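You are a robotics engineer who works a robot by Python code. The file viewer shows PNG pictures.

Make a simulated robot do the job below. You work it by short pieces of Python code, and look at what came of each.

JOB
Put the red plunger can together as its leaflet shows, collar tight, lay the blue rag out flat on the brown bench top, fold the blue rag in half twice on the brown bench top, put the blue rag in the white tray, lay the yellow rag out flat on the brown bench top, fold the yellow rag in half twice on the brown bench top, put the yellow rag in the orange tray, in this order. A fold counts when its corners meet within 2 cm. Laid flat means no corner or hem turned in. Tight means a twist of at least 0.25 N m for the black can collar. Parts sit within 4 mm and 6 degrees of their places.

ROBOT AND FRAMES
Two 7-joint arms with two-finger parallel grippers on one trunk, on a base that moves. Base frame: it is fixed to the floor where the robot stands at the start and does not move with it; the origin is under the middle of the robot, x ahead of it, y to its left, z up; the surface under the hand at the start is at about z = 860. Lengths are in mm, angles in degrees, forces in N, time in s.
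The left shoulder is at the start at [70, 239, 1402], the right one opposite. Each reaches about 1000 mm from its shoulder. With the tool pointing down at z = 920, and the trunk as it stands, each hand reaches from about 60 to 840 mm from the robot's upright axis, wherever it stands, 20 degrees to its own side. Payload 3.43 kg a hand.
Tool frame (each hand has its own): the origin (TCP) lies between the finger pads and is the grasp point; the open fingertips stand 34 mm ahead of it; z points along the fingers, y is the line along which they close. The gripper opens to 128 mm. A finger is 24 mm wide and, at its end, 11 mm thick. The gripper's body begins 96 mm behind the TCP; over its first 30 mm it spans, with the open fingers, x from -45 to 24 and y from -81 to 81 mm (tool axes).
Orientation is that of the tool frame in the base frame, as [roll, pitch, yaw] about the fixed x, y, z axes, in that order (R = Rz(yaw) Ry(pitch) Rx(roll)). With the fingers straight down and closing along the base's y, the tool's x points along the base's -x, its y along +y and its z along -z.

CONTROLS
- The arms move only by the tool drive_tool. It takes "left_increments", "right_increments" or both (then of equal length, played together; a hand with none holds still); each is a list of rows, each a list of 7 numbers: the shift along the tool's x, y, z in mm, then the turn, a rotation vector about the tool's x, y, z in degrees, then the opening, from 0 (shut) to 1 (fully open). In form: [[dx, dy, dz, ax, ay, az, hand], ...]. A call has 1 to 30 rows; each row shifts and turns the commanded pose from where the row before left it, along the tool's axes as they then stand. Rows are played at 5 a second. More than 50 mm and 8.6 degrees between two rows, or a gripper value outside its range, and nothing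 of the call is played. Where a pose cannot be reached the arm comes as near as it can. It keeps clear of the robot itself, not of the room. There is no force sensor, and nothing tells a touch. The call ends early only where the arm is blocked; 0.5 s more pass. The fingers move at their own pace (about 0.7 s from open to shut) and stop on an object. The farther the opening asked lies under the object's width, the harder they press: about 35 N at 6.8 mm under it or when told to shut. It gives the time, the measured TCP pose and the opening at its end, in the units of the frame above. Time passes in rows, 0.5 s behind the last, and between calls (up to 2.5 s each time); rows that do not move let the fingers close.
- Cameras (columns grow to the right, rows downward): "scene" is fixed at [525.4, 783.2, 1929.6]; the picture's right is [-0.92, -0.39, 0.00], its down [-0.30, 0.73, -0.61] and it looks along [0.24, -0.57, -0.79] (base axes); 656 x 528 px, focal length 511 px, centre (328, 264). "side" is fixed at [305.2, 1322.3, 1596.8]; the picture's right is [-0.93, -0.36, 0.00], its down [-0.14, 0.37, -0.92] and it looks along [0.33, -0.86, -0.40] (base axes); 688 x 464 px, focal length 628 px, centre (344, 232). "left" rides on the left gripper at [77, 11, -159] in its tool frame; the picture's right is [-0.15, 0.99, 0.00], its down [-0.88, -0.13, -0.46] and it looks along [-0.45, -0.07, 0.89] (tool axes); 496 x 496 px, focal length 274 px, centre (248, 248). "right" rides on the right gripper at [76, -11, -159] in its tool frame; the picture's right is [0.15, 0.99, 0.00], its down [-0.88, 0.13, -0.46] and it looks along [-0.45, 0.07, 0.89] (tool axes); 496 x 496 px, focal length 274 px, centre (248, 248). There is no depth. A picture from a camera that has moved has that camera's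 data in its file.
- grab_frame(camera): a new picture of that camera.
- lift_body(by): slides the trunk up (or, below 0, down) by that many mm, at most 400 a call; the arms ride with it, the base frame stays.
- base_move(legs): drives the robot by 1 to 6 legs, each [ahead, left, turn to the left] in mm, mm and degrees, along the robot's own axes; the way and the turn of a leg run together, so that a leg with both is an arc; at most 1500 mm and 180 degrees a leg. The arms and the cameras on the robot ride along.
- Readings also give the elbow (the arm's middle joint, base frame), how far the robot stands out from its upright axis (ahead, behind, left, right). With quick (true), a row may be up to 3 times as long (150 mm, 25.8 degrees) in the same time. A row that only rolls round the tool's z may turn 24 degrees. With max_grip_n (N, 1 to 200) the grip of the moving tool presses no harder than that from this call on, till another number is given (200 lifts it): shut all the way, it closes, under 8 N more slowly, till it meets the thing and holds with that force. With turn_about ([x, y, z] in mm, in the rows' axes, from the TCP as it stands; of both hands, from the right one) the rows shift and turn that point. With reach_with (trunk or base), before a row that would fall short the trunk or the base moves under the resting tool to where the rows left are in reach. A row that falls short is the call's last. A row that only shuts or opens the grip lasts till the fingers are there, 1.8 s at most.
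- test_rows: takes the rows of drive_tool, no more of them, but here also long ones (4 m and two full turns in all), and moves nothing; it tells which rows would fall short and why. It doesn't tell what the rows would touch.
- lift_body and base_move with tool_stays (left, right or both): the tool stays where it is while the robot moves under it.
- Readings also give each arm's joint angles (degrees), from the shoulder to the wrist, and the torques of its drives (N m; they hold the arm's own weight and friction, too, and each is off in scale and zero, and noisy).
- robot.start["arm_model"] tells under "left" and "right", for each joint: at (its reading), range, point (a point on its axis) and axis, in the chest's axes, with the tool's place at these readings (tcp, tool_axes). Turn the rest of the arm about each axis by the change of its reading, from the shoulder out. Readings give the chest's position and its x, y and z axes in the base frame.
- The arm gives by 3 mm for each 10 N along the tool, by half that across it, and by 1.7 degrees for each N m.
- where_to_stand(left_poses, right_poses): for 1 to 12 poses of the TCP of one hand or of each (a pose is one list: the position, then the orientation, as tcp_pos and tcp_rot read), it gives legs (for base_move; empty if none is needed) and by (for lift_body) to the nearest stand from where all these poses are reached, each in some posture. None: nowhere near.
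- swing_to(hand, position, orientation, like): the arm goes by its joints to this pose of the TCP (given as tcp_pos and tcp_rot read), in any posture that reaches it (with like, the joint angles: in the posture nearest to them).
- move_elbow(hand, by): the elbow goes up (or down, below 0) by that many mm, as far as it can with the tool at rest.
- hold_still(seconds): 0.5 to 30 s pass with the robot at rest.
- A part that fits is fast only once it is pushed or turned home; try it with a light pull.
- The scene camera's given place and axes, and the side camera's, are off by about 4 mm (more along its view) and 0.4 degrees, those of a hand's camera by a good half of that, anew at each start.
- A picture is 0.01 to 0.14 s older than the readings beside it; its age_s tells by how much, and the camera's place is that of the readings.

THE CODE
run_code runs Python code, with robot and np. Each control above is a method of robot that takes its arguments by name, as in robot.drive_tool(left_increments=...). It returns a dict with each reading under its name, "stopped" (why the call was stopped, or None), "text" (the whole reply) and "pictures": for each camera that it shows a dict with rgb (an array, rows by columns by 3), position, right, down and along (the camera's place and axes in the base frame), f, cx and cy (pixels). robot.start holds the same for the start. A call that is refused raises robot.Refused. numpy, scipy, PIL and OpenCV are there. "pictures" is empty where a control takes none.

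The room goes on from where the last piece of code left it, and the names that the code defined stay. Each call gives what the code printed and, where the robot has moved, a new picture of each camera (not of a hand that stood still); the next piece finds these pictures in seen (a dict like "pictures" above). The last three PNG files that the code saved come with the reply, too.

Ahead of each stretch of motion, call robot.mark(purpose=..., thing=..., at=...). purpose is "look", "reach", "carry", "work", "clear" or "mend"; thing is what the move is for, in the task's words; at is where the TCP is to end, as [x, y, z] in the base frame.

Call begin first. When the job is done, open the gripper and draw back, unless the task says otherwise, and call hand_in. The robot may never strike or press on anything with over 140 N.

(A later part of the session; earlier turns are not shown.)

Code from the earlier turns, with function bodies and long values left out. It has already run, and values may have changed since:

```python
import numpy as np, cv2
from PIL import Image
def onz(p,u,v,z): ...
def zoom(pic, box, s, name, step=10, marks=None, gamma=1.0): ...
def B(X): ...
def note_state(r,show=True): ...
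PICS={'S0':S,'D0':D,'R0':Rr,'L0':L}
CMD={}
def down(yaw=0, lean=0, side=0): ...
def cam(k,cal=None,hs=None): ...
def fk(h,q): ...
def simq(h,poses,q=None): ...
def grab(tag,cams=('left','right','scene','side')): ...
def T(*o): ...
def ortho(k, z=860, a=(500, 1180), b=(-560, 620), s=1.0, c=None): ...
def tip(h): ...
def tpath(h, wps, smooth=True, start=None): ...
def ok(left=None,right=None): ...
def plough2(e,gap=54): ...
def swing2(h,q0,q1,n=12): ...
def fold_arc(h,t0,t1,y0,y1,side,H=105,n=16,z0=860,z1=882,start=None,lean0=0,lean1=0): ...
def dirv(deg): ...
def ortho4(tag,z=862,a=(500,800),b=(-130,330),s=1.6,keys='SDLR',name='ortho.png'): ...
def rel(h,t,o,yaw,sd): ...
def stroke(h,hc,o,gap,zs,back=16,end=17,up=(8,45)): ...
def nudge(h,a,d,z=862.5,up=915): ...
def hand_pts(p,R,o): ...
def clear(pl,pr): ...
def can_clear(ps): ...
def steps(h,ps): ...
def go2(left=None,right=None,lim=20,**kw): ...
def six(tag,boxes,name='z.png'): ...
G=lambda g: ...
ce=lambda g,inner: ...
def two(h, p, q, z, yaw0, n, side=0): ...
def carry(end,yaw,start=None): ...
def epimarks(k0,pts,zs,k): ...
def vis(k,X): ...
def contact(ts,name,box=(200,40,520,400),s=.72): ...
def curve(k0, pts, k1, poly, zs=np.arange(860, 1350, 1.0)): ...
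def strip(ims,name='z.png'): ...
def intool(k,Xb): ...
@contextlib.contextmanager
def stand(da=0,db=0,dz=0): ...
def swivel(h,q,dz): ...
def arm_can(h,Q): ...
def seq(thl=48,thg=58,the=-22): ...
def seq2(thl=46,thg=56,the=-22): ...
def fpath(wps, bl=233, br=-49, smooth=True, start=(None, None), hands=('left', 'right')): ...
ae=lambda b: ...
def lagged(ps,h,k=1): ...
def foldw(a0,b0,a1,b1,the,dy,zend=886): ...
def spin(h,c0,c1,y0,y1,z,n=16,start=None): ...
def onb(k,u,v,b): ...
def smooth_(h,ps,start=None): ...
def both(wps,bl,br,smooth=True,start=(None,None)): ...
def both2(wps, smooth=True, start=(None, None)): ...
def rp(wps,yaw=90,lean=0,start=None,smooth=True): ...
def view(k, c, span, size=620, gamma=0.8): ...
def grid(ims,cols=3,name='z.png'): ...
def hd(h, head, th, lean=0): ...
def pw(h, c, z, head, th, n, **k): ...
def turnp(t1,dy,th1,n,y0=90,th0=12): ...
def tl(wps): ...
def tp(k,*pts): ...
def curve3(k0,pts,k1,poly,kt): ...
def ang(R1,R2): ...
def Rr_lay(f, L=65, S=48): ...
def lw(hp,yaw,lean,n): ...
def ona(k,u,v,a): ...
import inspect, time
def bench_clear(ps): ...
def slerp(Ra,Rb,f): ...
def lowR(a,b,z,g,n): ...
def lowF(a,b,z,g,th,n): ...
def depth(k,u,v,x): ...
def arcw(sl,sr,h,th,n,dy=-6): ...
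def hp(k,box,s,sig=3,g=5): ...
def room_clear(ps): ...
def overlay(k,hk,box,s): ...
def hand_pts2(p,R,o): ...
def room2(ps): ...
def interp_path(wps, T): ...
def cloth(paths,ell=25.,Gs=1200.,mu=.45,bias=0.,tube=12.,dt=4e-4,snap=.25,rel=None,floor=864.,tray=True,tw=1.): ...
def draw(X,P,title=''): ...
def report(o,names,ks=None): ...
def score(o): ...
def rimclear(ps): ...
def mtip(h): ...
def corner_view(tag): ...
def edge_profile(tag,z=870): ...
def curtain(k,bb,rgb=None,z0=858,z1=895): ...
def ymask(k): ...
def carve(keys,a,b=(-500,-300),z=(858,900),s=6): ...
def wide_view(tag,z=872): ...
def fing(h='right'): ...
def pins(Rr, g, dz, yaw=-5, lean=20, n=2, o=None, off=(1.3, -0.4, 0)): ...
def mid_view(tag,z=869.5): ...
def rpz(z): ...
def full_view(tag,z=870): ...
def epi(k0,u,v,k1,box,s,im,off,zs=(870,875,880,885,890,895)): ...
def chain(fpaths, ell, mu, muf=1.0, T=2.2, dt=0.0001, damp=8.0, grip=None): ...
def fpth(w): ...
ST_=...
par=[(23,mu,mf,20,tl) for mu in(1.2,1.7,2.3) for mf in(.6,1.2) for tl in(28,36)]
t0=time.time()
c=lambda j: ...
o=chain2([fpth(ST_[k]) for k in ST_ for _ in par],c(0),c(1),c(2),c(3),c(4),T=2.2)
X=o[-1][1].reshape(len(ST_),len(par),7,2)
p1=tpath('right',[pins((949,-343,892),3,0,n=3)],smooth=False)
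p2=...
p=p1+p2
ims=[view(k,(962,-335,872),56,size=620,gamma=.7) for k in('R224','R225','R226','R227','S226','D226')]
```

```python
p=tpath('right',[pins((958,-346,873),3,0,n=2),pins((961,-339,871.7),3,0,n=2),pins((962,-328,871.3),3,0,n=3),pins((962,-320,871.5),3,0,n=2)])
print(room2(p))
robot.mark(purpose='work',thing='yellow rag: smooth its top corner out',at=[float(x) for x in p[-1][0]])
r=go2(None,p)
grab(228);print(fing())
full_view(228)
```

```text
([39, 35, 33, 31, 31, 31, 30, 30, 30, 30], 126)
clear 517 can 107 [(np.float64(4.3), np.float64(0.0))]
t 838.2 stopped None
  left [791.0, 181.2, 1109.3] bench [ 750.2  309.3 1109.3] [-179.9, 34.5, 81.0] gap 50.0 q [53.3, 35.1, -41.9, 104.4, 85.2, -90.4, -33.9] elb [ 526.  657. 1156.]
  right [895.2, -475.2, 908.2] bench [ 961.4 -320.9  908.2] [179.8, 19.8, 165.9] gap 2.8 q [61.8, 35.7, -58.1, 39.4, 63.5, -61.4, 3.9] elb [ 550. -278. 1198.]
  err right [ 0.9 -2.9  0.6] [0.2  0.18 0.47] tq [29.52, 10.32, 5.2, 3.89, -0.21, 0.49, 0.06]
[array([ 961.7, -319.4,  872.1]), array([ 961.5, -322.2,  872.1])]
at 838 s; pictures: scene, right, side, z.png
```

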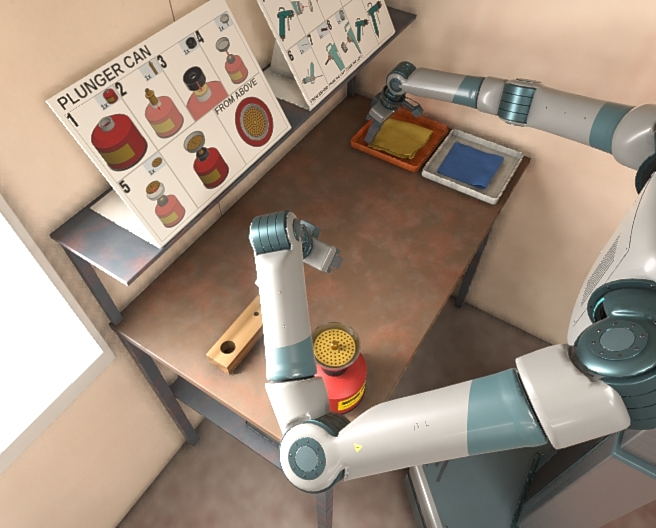

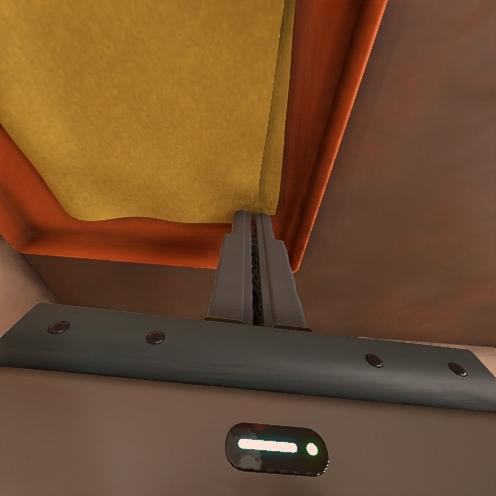

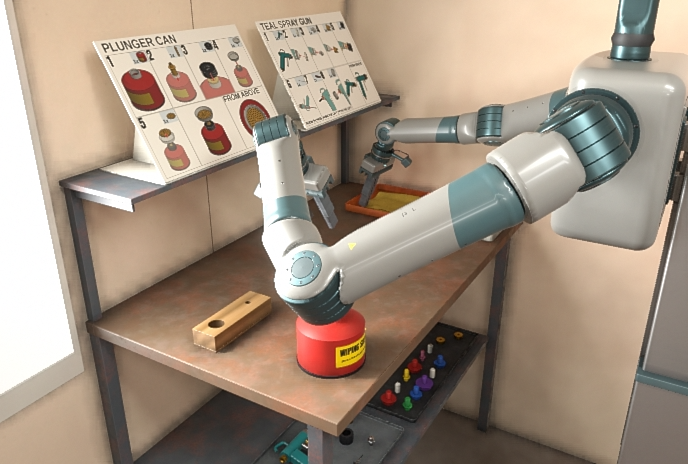

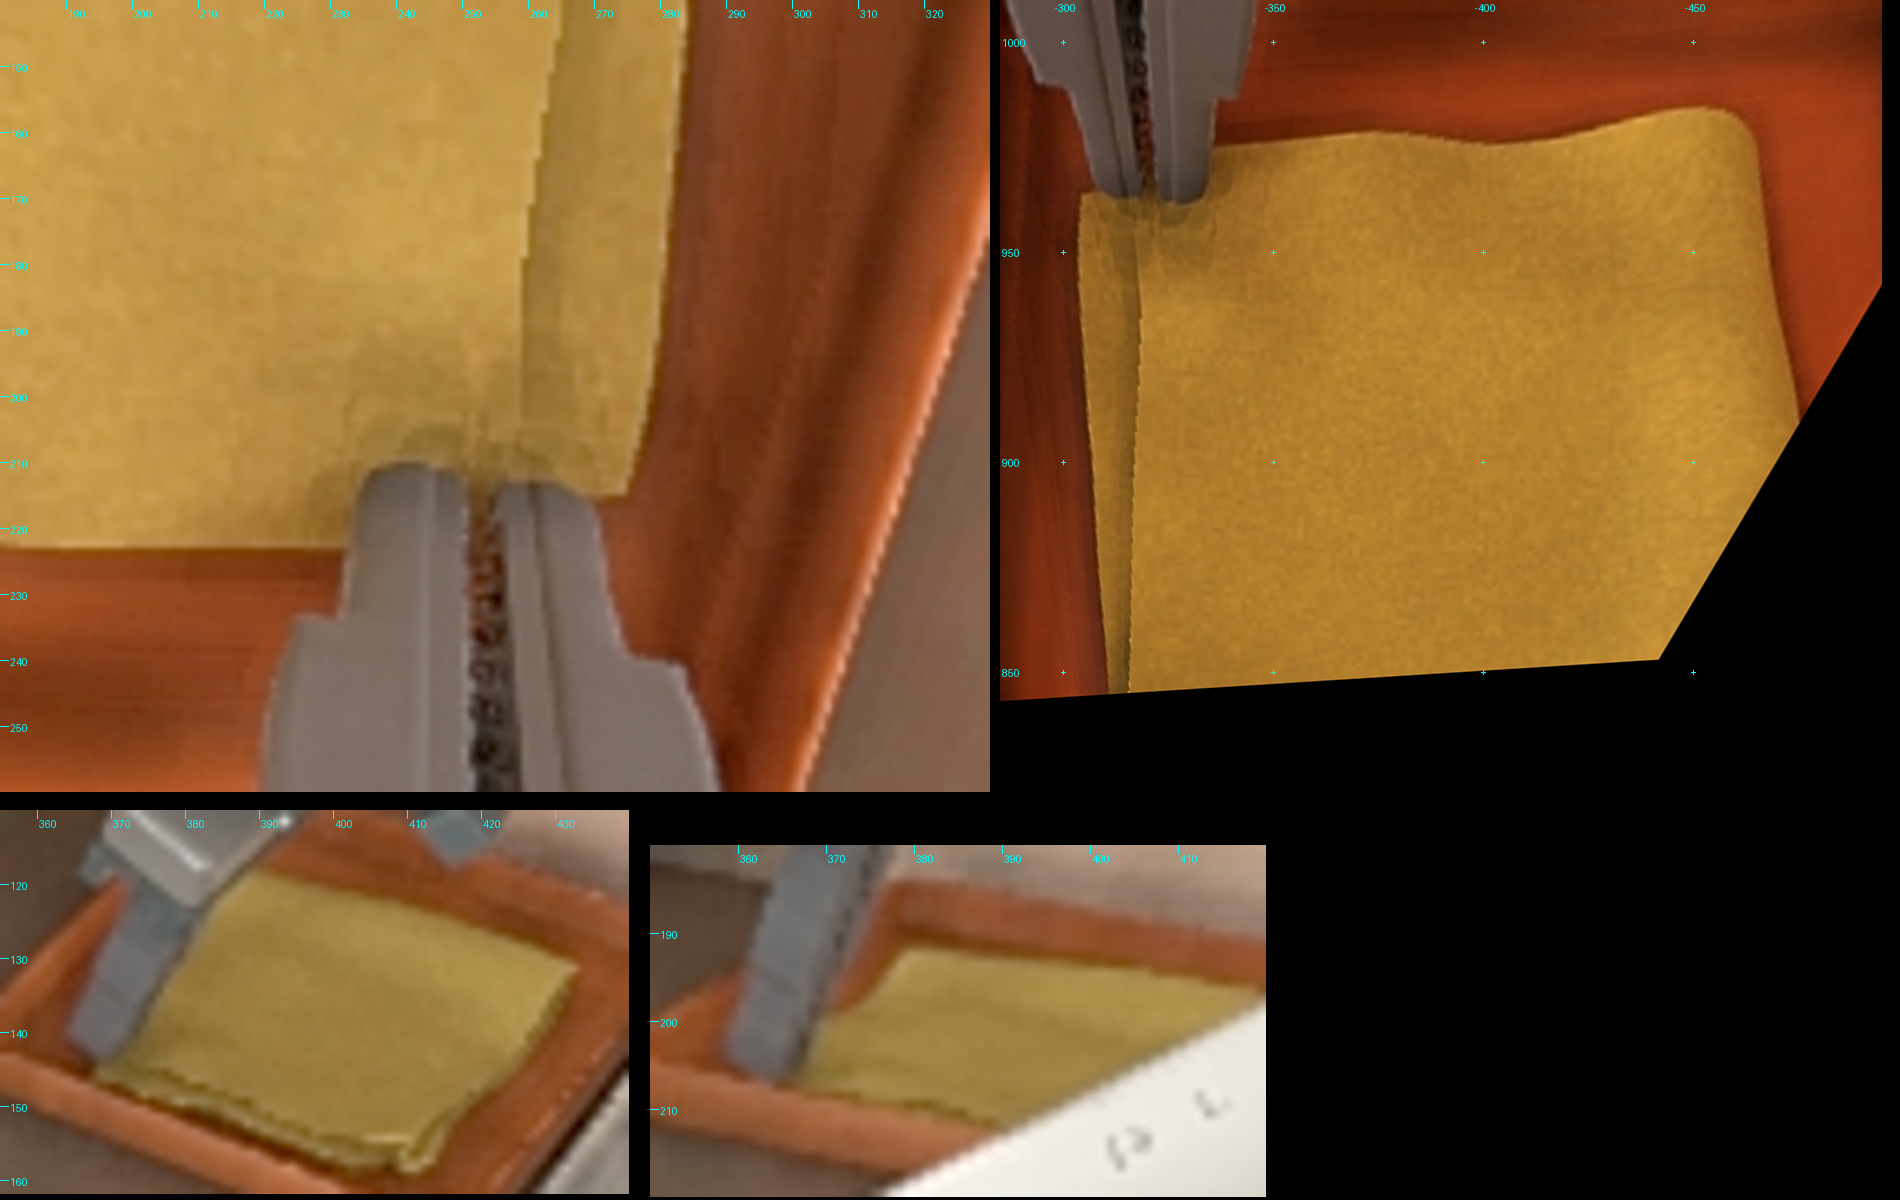

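```python
p=tpath('right',[pins((950,-320,871.2),3,0,n=3),pins((940,-320,871.4),3,0,n=2)])
r=go2(None,p)
grab(229);print(fing())
full_view(229)
```

```text
clear 514 can 107 [(np.float64(5.0), np.float64(0.0))]
t 839.7 stopped None
  left [790.8, 181.0, 1109.2] bench [ 750.1  309.  1109.2] [-179.9, 34.5, 81.0] gap 50.0 q [53.3, 35.1, -41.9, 104.4, 85.2, -90.4, -33.9] elb [ 526.  657. 1156.]
  right [873.4, -468.9, 907.4] bench [ 938.8 -318.3  907.4] [179.8, 19.8, 166.0] gap 2.8 q [58.7, 40.1, -58.0, 49.3, 62.4, -62.7, 9.4] elb [ 522. -304. 1191.]
  err right [ 0.3 -0.2 -0.1] [0.2  0.18 0.57] tq [27.7, 12.32, 6.41, 3.16, -0.06, 0.48, -0.02]
[array([ 939.2, -316.8,  871.3]), array([ 938.9, -319.6,  871.3])]
at 840 s; pictures: scene, right, side, z.png
```

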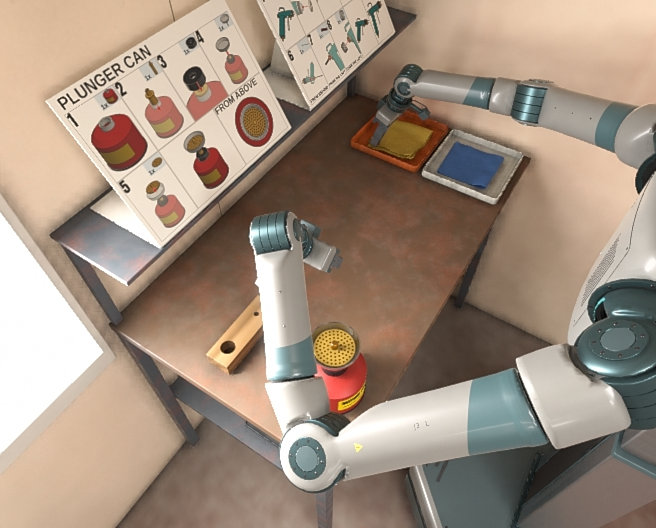

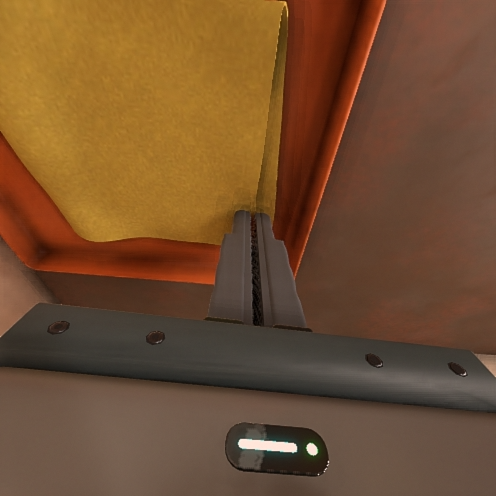

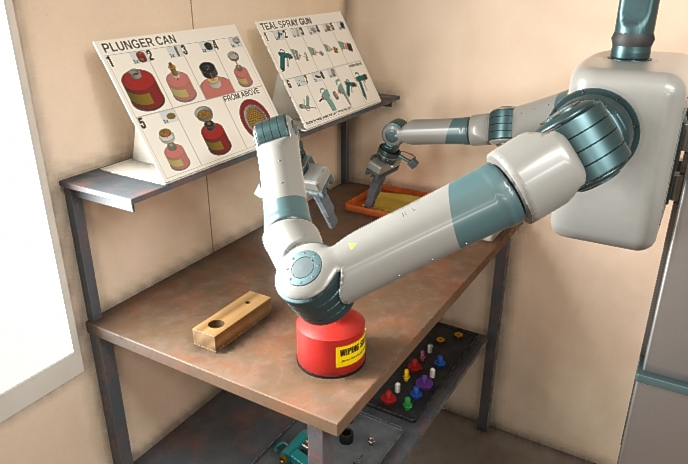

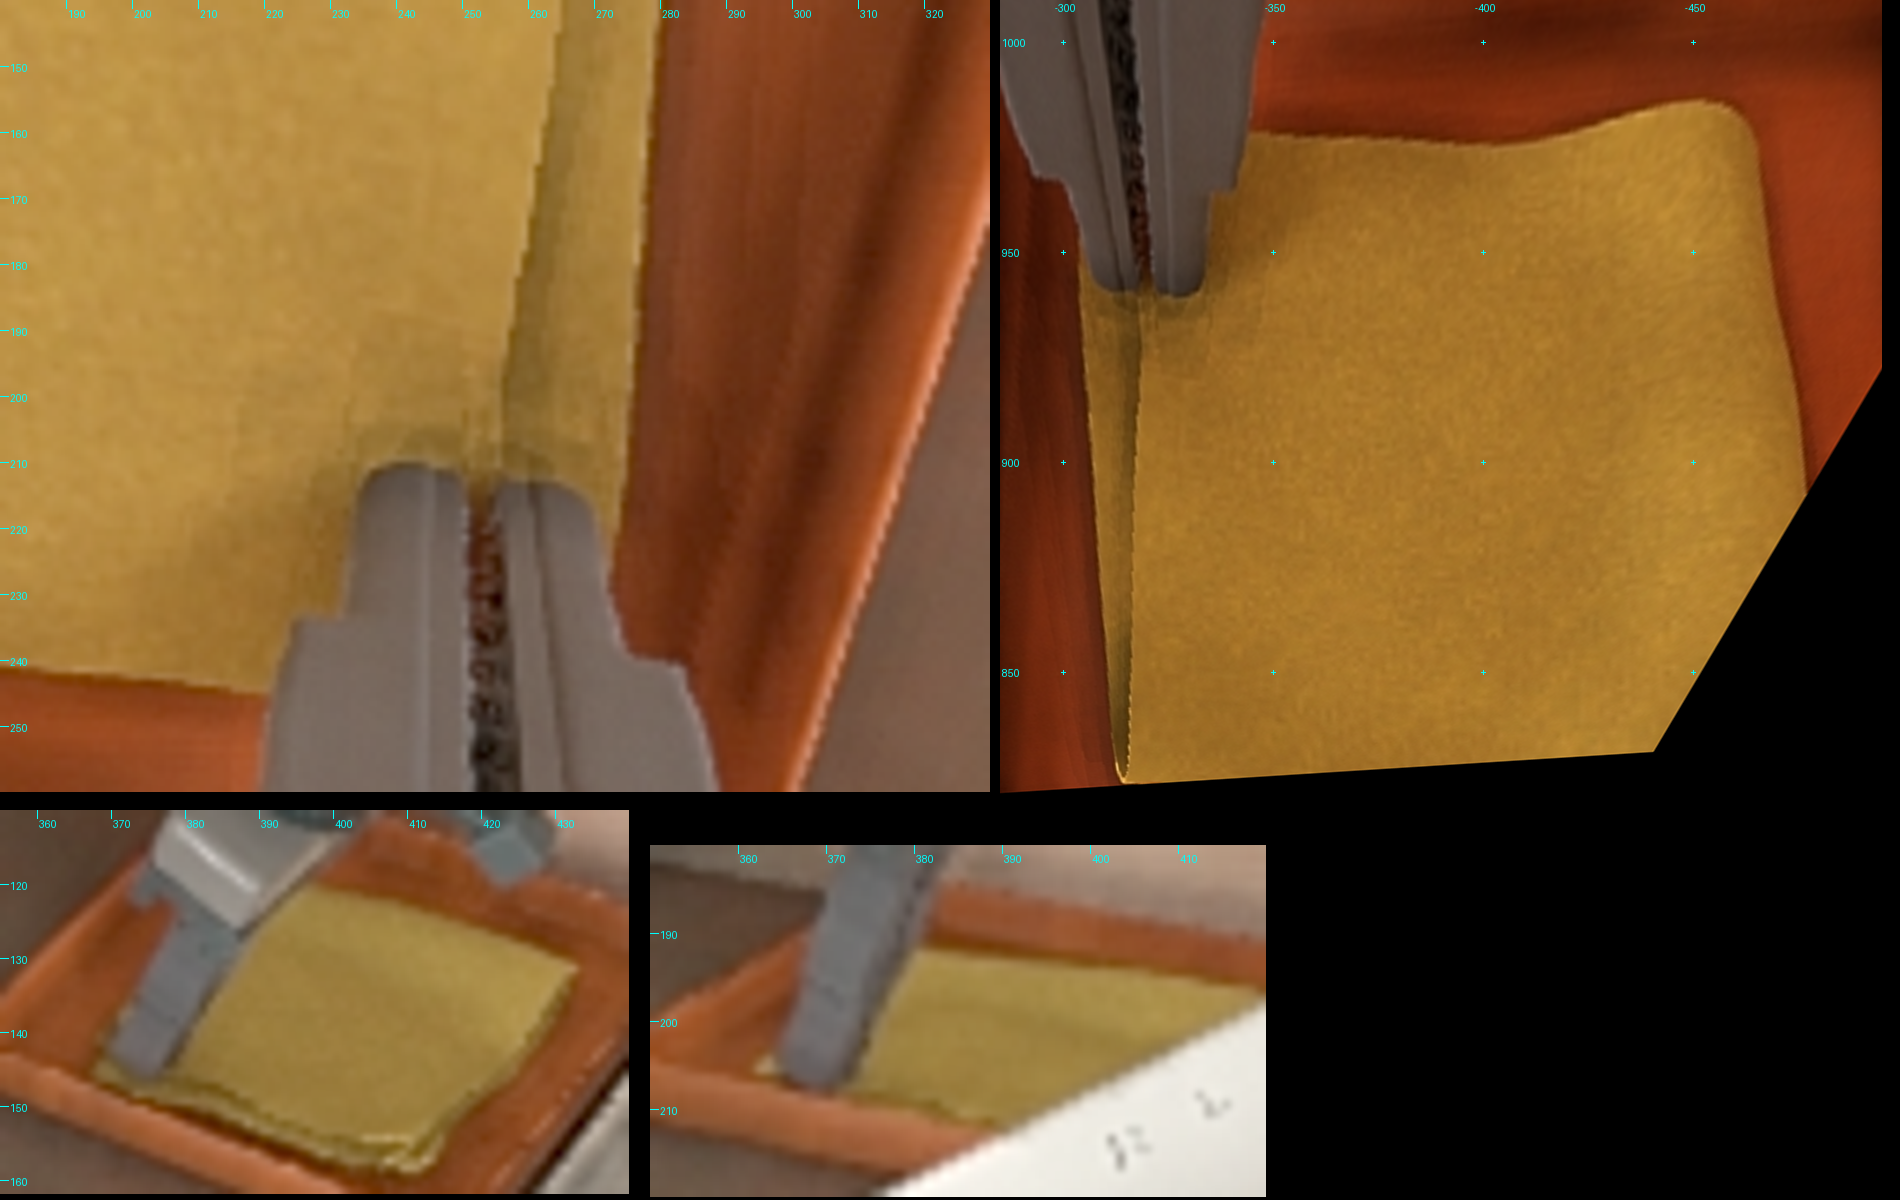

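```python
p=lagged(tpath('right',[pins((934,-321,884),3,0,n=2),pins((918,-338,900),50,0,n=3),pins((910,-345,906),64,0,n=1)]),'right')
robot.mark(purpose='clear',thing='yellow rag',at=[float(x) for x in p[-1][0]])
r=go2(None,p)
grab(230);print(fing())
full_view(230)
```

```text
clear 505 can 107 [(np.float64(8.3), np.float64(0.0))]
t 841.5 stopped None
  left [790.7, 180.9, 1109.3] bench [ 750.   308.9 1109.3] [-179.9, 34.5, 81.0] gap 50.0 q [53.3, 35.1, -41.9, 104.4, 85.2, -90.4, -34.0] elb [ 526.  657. 1156.]
  right [847.7, -461.0, 943.2] bench [ 912.2 -314.8  943.2] [-180.0, 19.8, 165.9] gap 63.9 q [57.3, 46.5, -57.4, 63.4, 61.4, -67.5, 16.9] elb [ 489. -340. 1198.]
  err right [ 1.  -2.1  1.1] [0.02 0.2  0.4 ] tq [26.26, 12.93, 8.63, 3.55, -0.1, 0.45, -0.03]
[array([ 914.9, -282.9,  907.1]), array([ 909.8, -346.6,  907.1])]
at 842 s; pictures: scene, right, side, z.png
```

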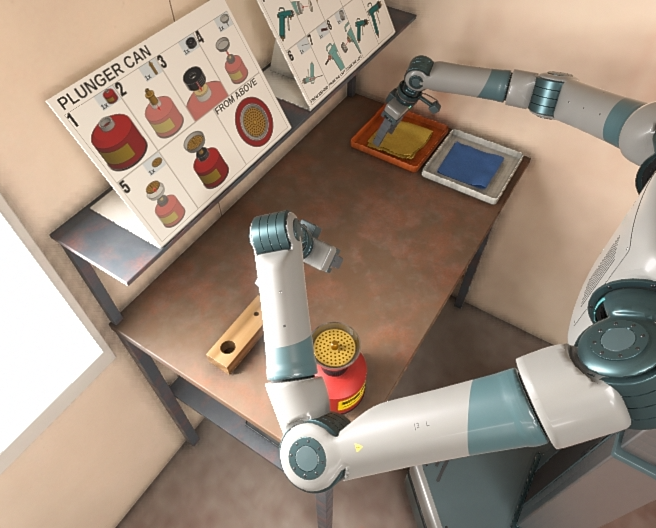

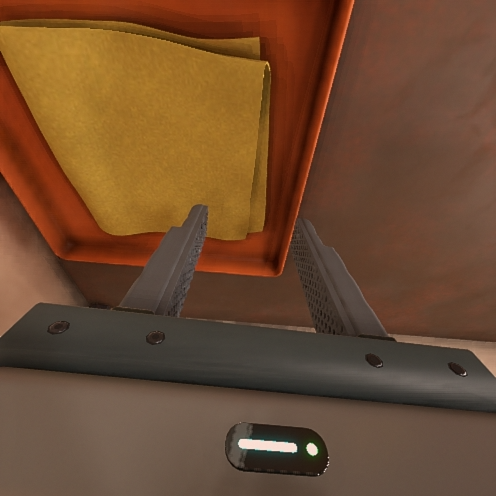

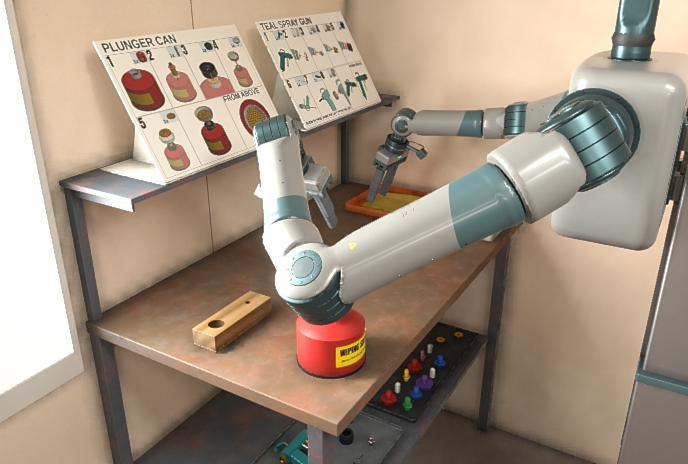

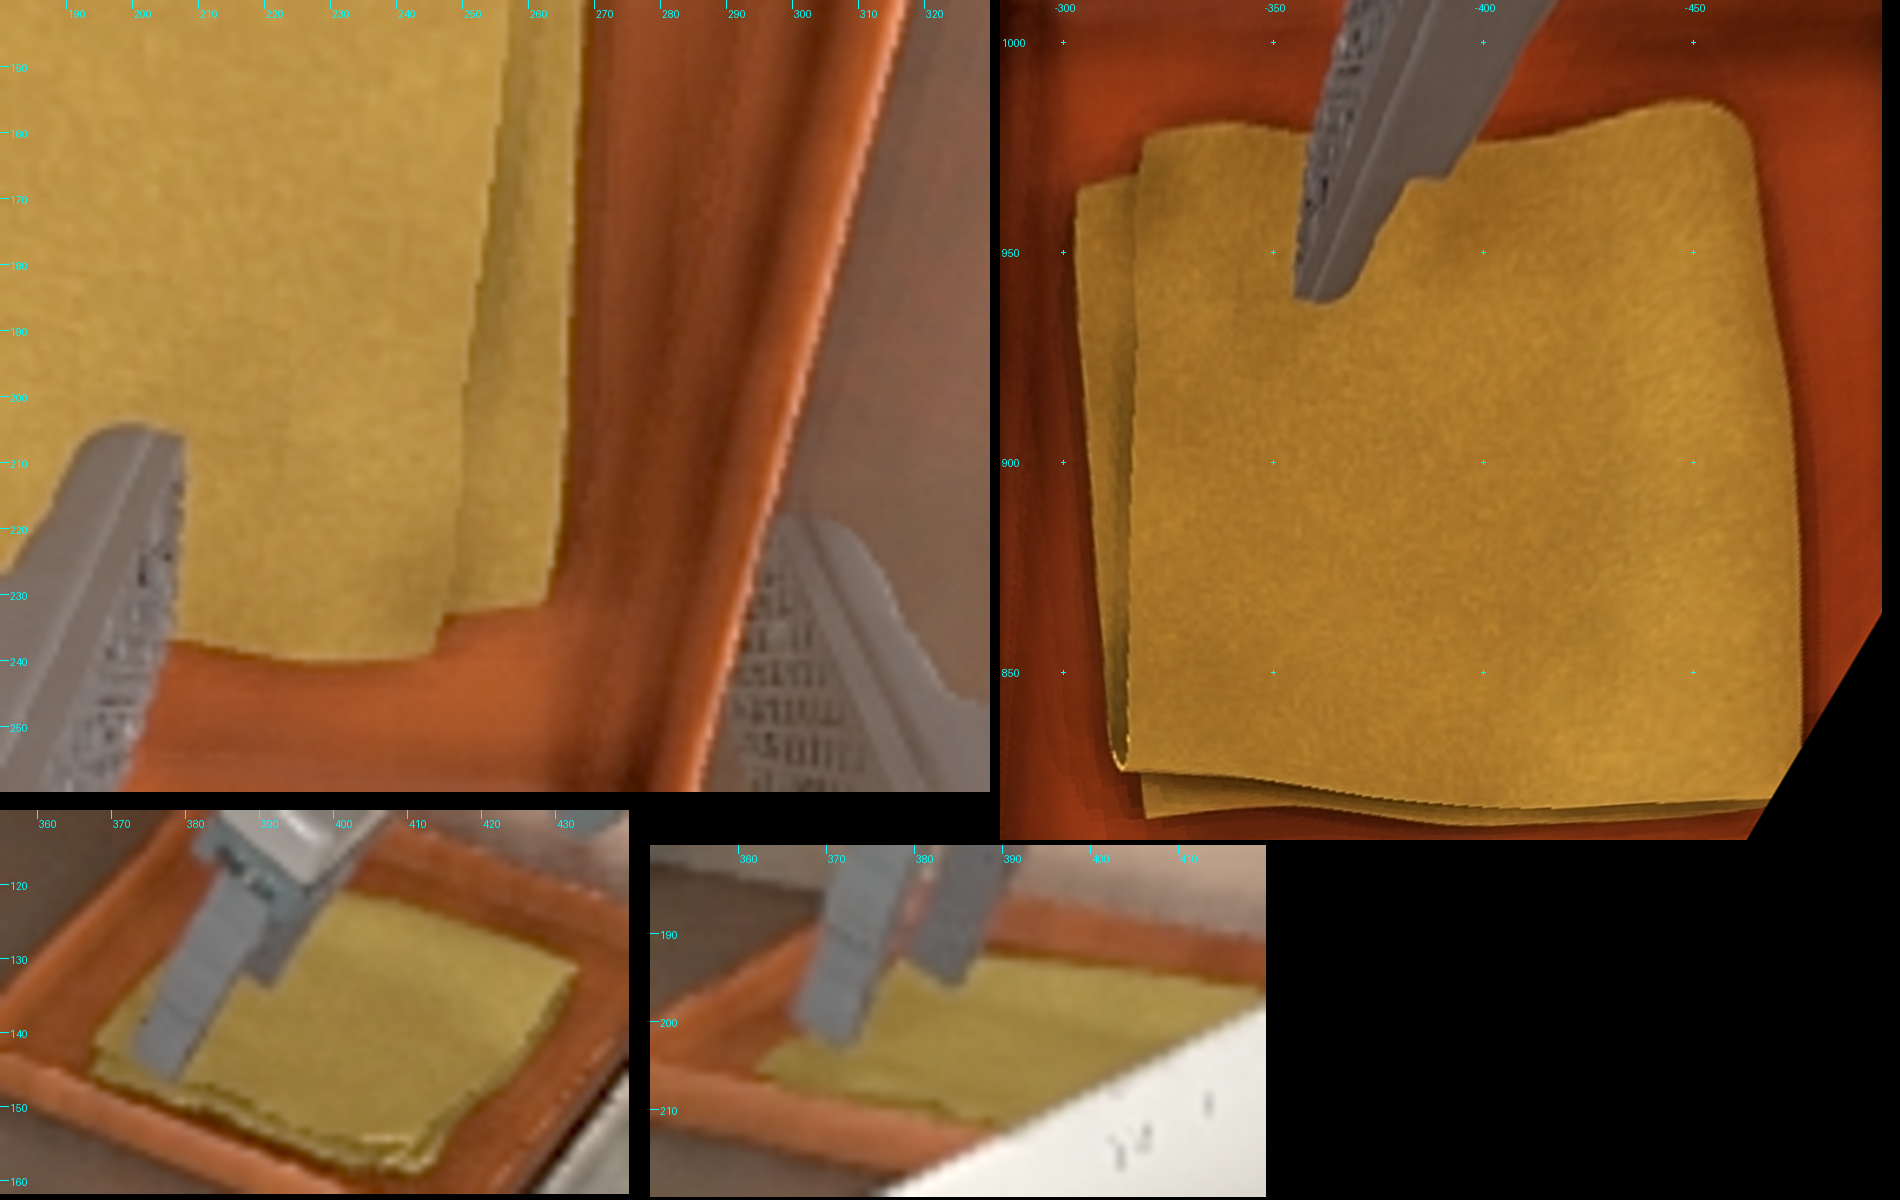

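```python
for z1,z2 in((871.3,866.5),(873,867.5)):
    c1=B(onz(cam('R230'),245.5,238.8,z1));c2=B(onz(cam('R230'),262.3,231,z2));print(c1,c2,np.linalg.norm(c1-c2).round(1))
print('upper',T(('R230',267.5,62),('S230',410,154)),'lower',T(('R230',259,38),('S230',414,158)))
p=tpath('right',[pins((870,-331,900),20,0,yaw=-2,n=3),pins((855,-327,885),3,0,yaw=0,n=2),pins((848,-327,878),3,0,yaw=0,n=2),pins((841,-327,875),3,0,yaw=0,n=2),pins((833,-327,874),3,0,yaw=0,n=3)])
robot.mark(purpose='work',thing='yellow rag: square the upper leaf on the lower',at=[float(x) for x in p[-1][0]])
r=go2(None,p)
grab(231);print(fing())
def near_view(tag,z=870):
    a=Image.new('RGB',(1900,1200))
    a.paste(zoom(PICS['R%d'%tag],(170,150,340,320),4.7,None,gamma=.7),(0,0))
    a.paste(ortho('R%d'%tag,z,a=(780,1000),b=(-495,-285),s=3.8),(1000,0))
    a.paste(zoom(PICS['S%d'%tag],(355,115,440,167),7.4,None,gamma=.7),(0,810))
    a.paste(zoom(PICS['D%d'%tag],(350,180,420,220),8.8,None,gamma=.7),(650,845))
    a.save('z.png')
near_view(231)
```

```text
[ 975.6 -319.1  871.3] [ 967.8 -303.3  866.5] 18.3
[ 973.9 -319.1  873. ] [ 966.9 -303.4  867.5] 18.0
upper (array([ 823.9, -314. ,  891. ]), [1.8, 1.8]) lower (array([ 813.8, -320. ,  876.6]), [0.7, 0.7])
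clear 506 can 107 [(np.float64(14.5), np.float64(1.0))]
t 845.0 stopped None
  left [790.8, 180.7, 1109.3] bench [ 750.1  308.7 1109.3] [-179.9, 34.5, 81.0] gap 50.0 q [53.3, 35.0, -41.9, 104.3, 85.2, -90.4, -34.0] elb [ 526.  659. 1158.]
  right [767.1, -460.7, 911.7] bench [ 832.6 -327.8  911.7] [179.8, 19.9, 170.8] gap 2.0 q [47.1, 56.4, -56.0, 78.6, 62.9, -62.9, 17.8] elb [ 415. -390. 1190.]
  err right [ 1.3 -2.7  1.6] [0.19 0.1  0.37] tq [21.8, 17.96, 8.98, 2.97, -0.14, 0.51, -0.03]
[array([ 832.9, -326.7,  875.6]), array([ 832.9, -328.7,  875.6])]
at 845 s; pictures: scene, right, side, z.png
```

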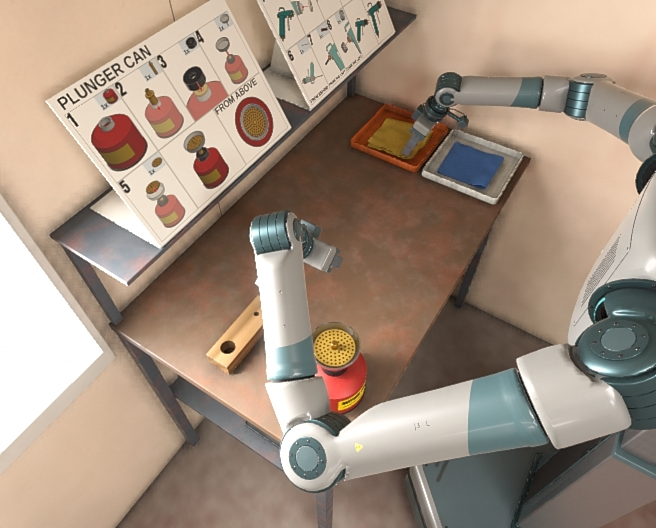

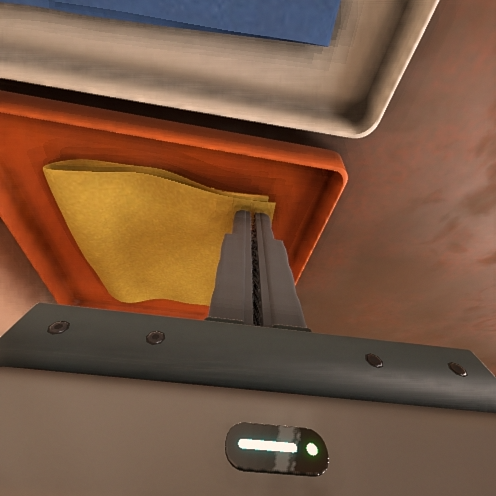

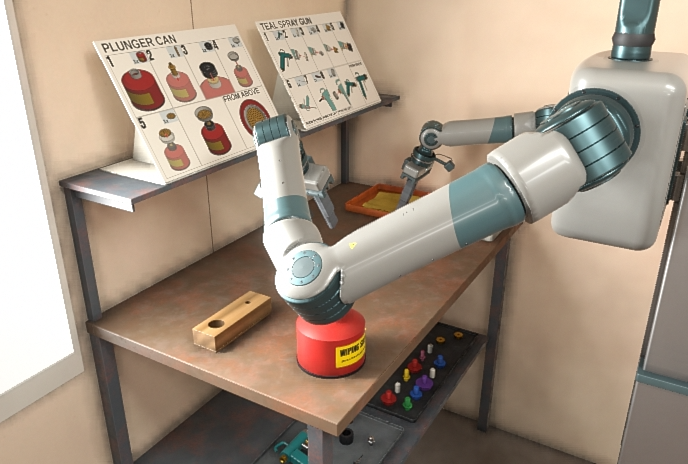

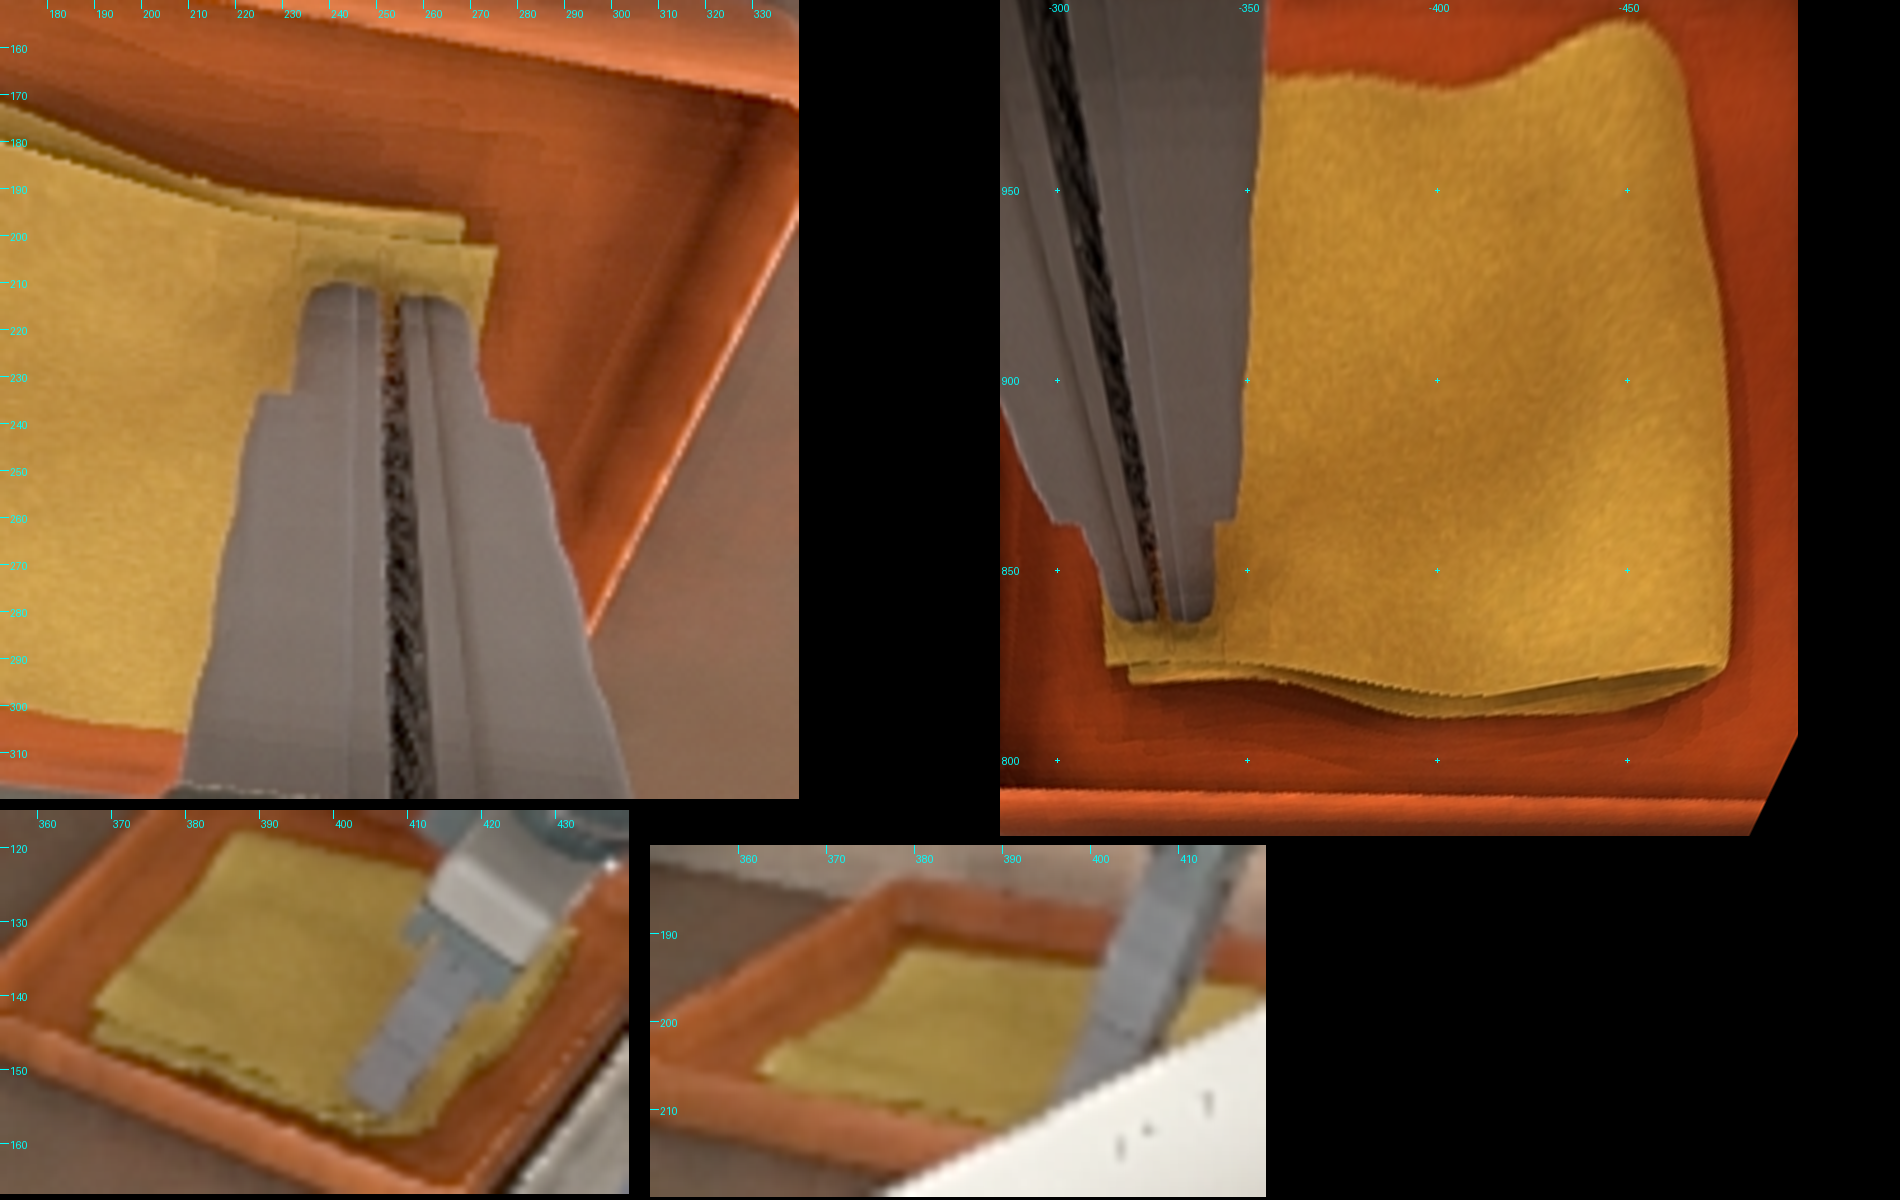

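```python
p=lagged(tpath('right',[pins((832,-327,890),3,0,yaw=0,n=2),pins((848,-360,925),70,0,yaw=0,lean=18,n=3),pins((868,-385,945),110,0,yaw=0,lean=14,n=3)]),'right')
Q,e,m=simq('right',p);print(round(e,1),room2(p))
robot.mark(purpose='clear',thing='yellow rag in the orange tray',at=[float(x) for x in p[-1][0]])
r=go2(None,p)
note_state(robot.hold_still(seconds=1.0),False)
grab(232);print(fing())
a=Image.new('RGB',(1900,1200))
a.paste(zoom(PICS['R232'],(225,200,305,270),11.4,None,gamma=.7,step=5),(0,0))
a.paste(ortho('R232',870,a=(780,1000),b=(-495,-285),s=3.8),(1000,0))
a.paste(zoom(PICS['S232'],(355,115,440,167),7.4,None,gamma=.7),(0,810))
a.paste(zoom(PICS['D232'],(350,180,420,220),8.8,None,gamma=.7),(650,845))
a.save('z.png')
```

```text
0.3 ([150, 147, 141, 130, 120, 109, 97, 84, 78, 78], 143)
clear 523 can 107 [(np.float64(13.0), np.float64(1.3))]
t 847.5 stopped None
  left [790.9, 180.8, 1109.3] bench [ 750.2  308.9 1109.3] [-179.9, 34.5, 81.0] gap 50.0 q [53.1, 35.1, -41.9, 104.3, 85.1, -90.3, -34.1] elb [ 529.  658. 1159.]
  right [802.0, -470.9, 980.8] bench [ 868.7 -332.1  980.8] [180.0, 14.1, 170.9] gap 109.3 q [58.7, 51.7, -56.7, 69.3, 67.0, -76.2, 11.5] elb [ 472. -368. 1220.]
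  err right [-1.4 -2.5 -0.1] [ 0.  -0.1  0.4] tq [25.56, 13.05, 8.37, 3.05, -0.21, 0.46, 0.06]
[array([ 865.1, -277.4,  945. ]), array([ 865.8, -386.7,  945. ])]
at 849 s; pictures: scene, right, side, z.png
```

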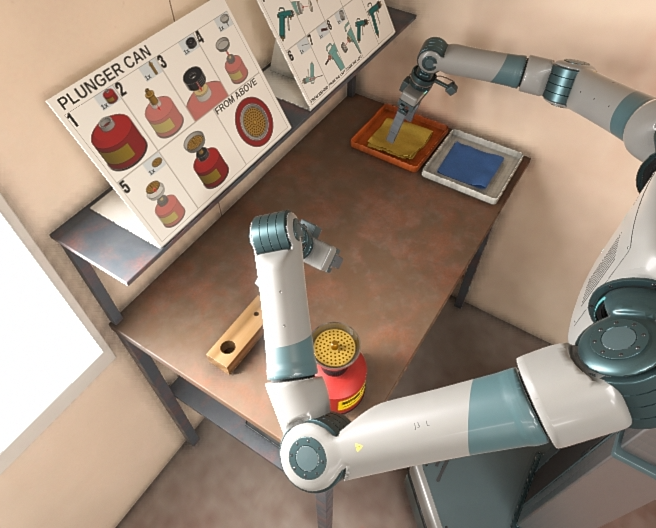

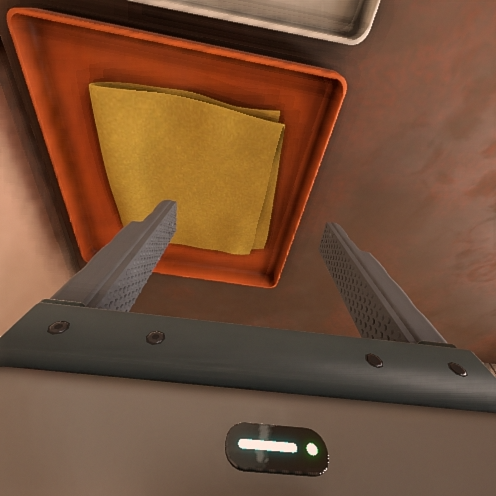

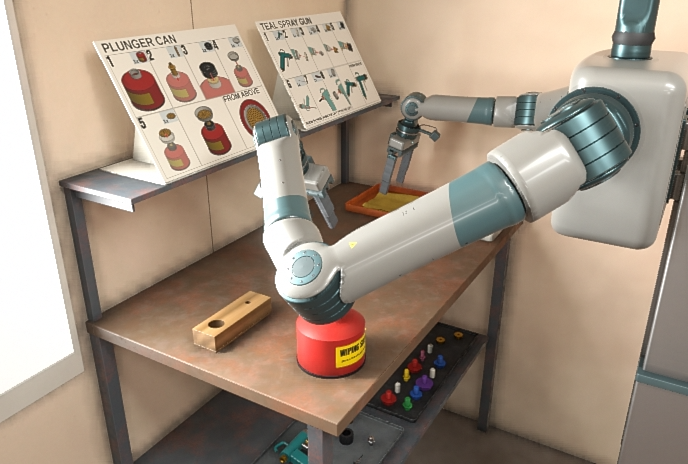

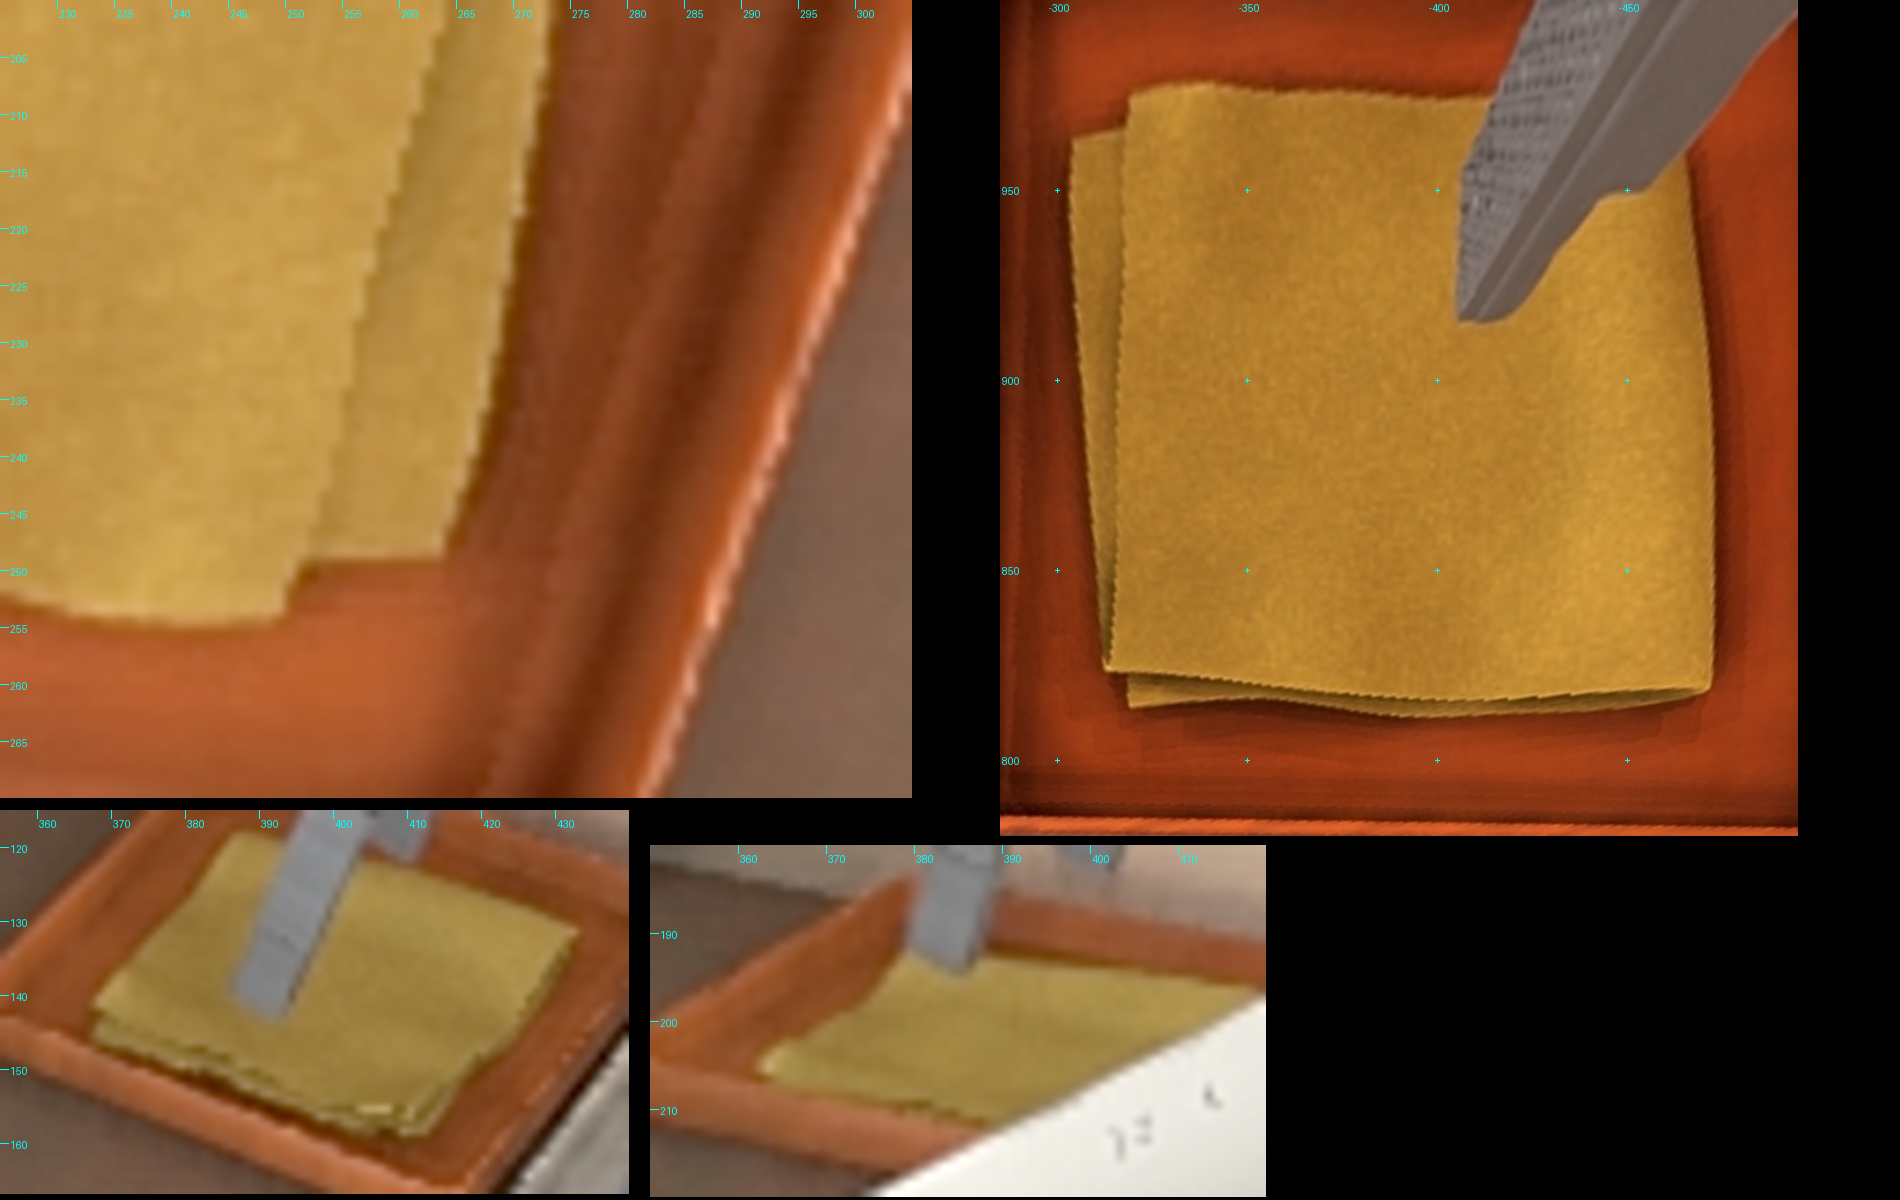

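```python
import inspect
print(B(tip('right')), B(tip('left')))
pr=tpath('right',[dict(t=(790,-300,1050),R=down(0,14,0),o=1.0,n=6)])
pl=[(CMD['left'][0],CMD['left'][1],o) for o in np.linspace(CMD['left'][2],1.0,len(pr)+1)[1:]]
print([B(p+34*R[:,2]).round() for p,R,o in pr])
print(room2(pr), steps('right',pr))
Q,e,m=simq('right',pr);print(Q[-1].round(),e,m)
print(min(clear(pl,pr)), min(can_clear(pl)), min(can_clear(pr)))
print(ok(left=pl,right=pr))
```

```text
[ 878.3 -329.6  947.9] [ 750.9  289.1 1081.5]
[array([ 871., -327.,  956.]), array([ 856., -322.,  973.]), array([ 842., -317.,  990.]), array([ 827., -312., 1008.]), array([ 812., -307., 1024.]), array([ 797., -302., 1042.]), array([ 790., -300., 1050.])]
([85, 100, 115, 125, 137, 151, 158], 144) (np.float64(23.0), np.float64(0.0))
[ 60.  63. -54.  96.  71. -87.  27.] 0.2019960005802321 [110.  75.  90.  48.  93.  28. 145.]
498 95 623
True
at 849 s; pictures: scene, side
```

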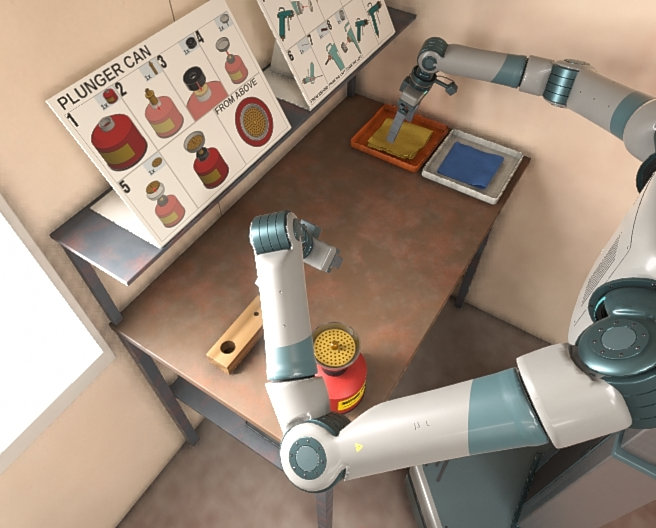

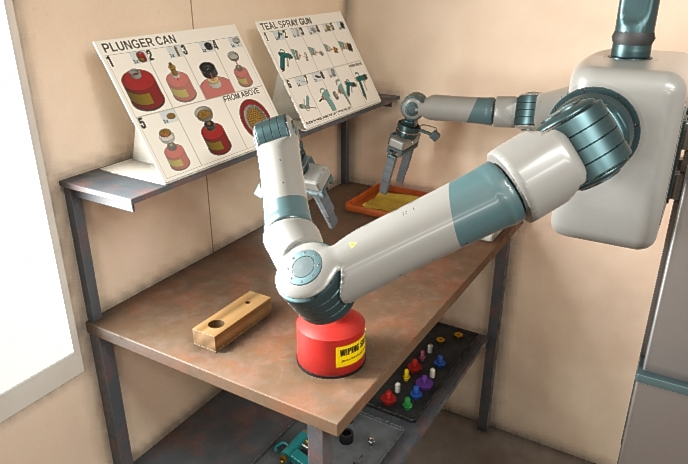

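```python
for q in Q:
    p,R,pts,ax=fk('right',q);print(B(pts[3]).round(),B(pts[5]).round())
for t in [(800,-260,1040),(810,-240,1040),(790,-220,1050)]:
    pr2=tpath('right',[dict(t=t,R=down(0,14,0),o=1.0,n=6)])
    Q2,e,m=simq('right',pr2);p,R,pts,ax=fk('right',Q2[-1]);print(t,B(pts[3]).round(),room2(pr2),steps('right',pr2),m)
```

```text
[ 471. -373. 1224.] [ 806. -327. 1218.]
[ 459. -385. 1231.] [ 791. -322. 1235.]
[ 448. -395. 1238.] [ 776. -317. 1252.]
[ 437. -404. 1245.] [ 762. -312. 1269.]
[ 427. -412. 1252.] [ 747. -307. 1286.]
[ 418. -419. 1260.] [ 732. -302. 1304.]
[ 413. -423. 1264.] [ 725. -300. 1312.]
(800, -260, 1040) [ 434. -408. 1252.] ([85, 98, 111, 121, 131, 142, 149], 147) (np.float64(23.3), np.float64(0.0)) [110.  75.  90.  47.  95.  27. 141.]
(810, -240, 1040) [ 450. -397. 1248.] ([84, 96, 107, 116, 124, 133, 139], 149) (np.float64(24.3), np.float64(0.0)) [109.  75.  90.  47.  96.  26. 139.]
(790, -220, 1050) [ 445. -400. 1250.] ([86, 101, 115, 126, 138, 152, 159], 151) (np.float64(29.0), np.float64(0.0)) [109.  75.  90.  41.  96.  24. 135.]
at 849 s; pictures: none, as the robot has not moved
```

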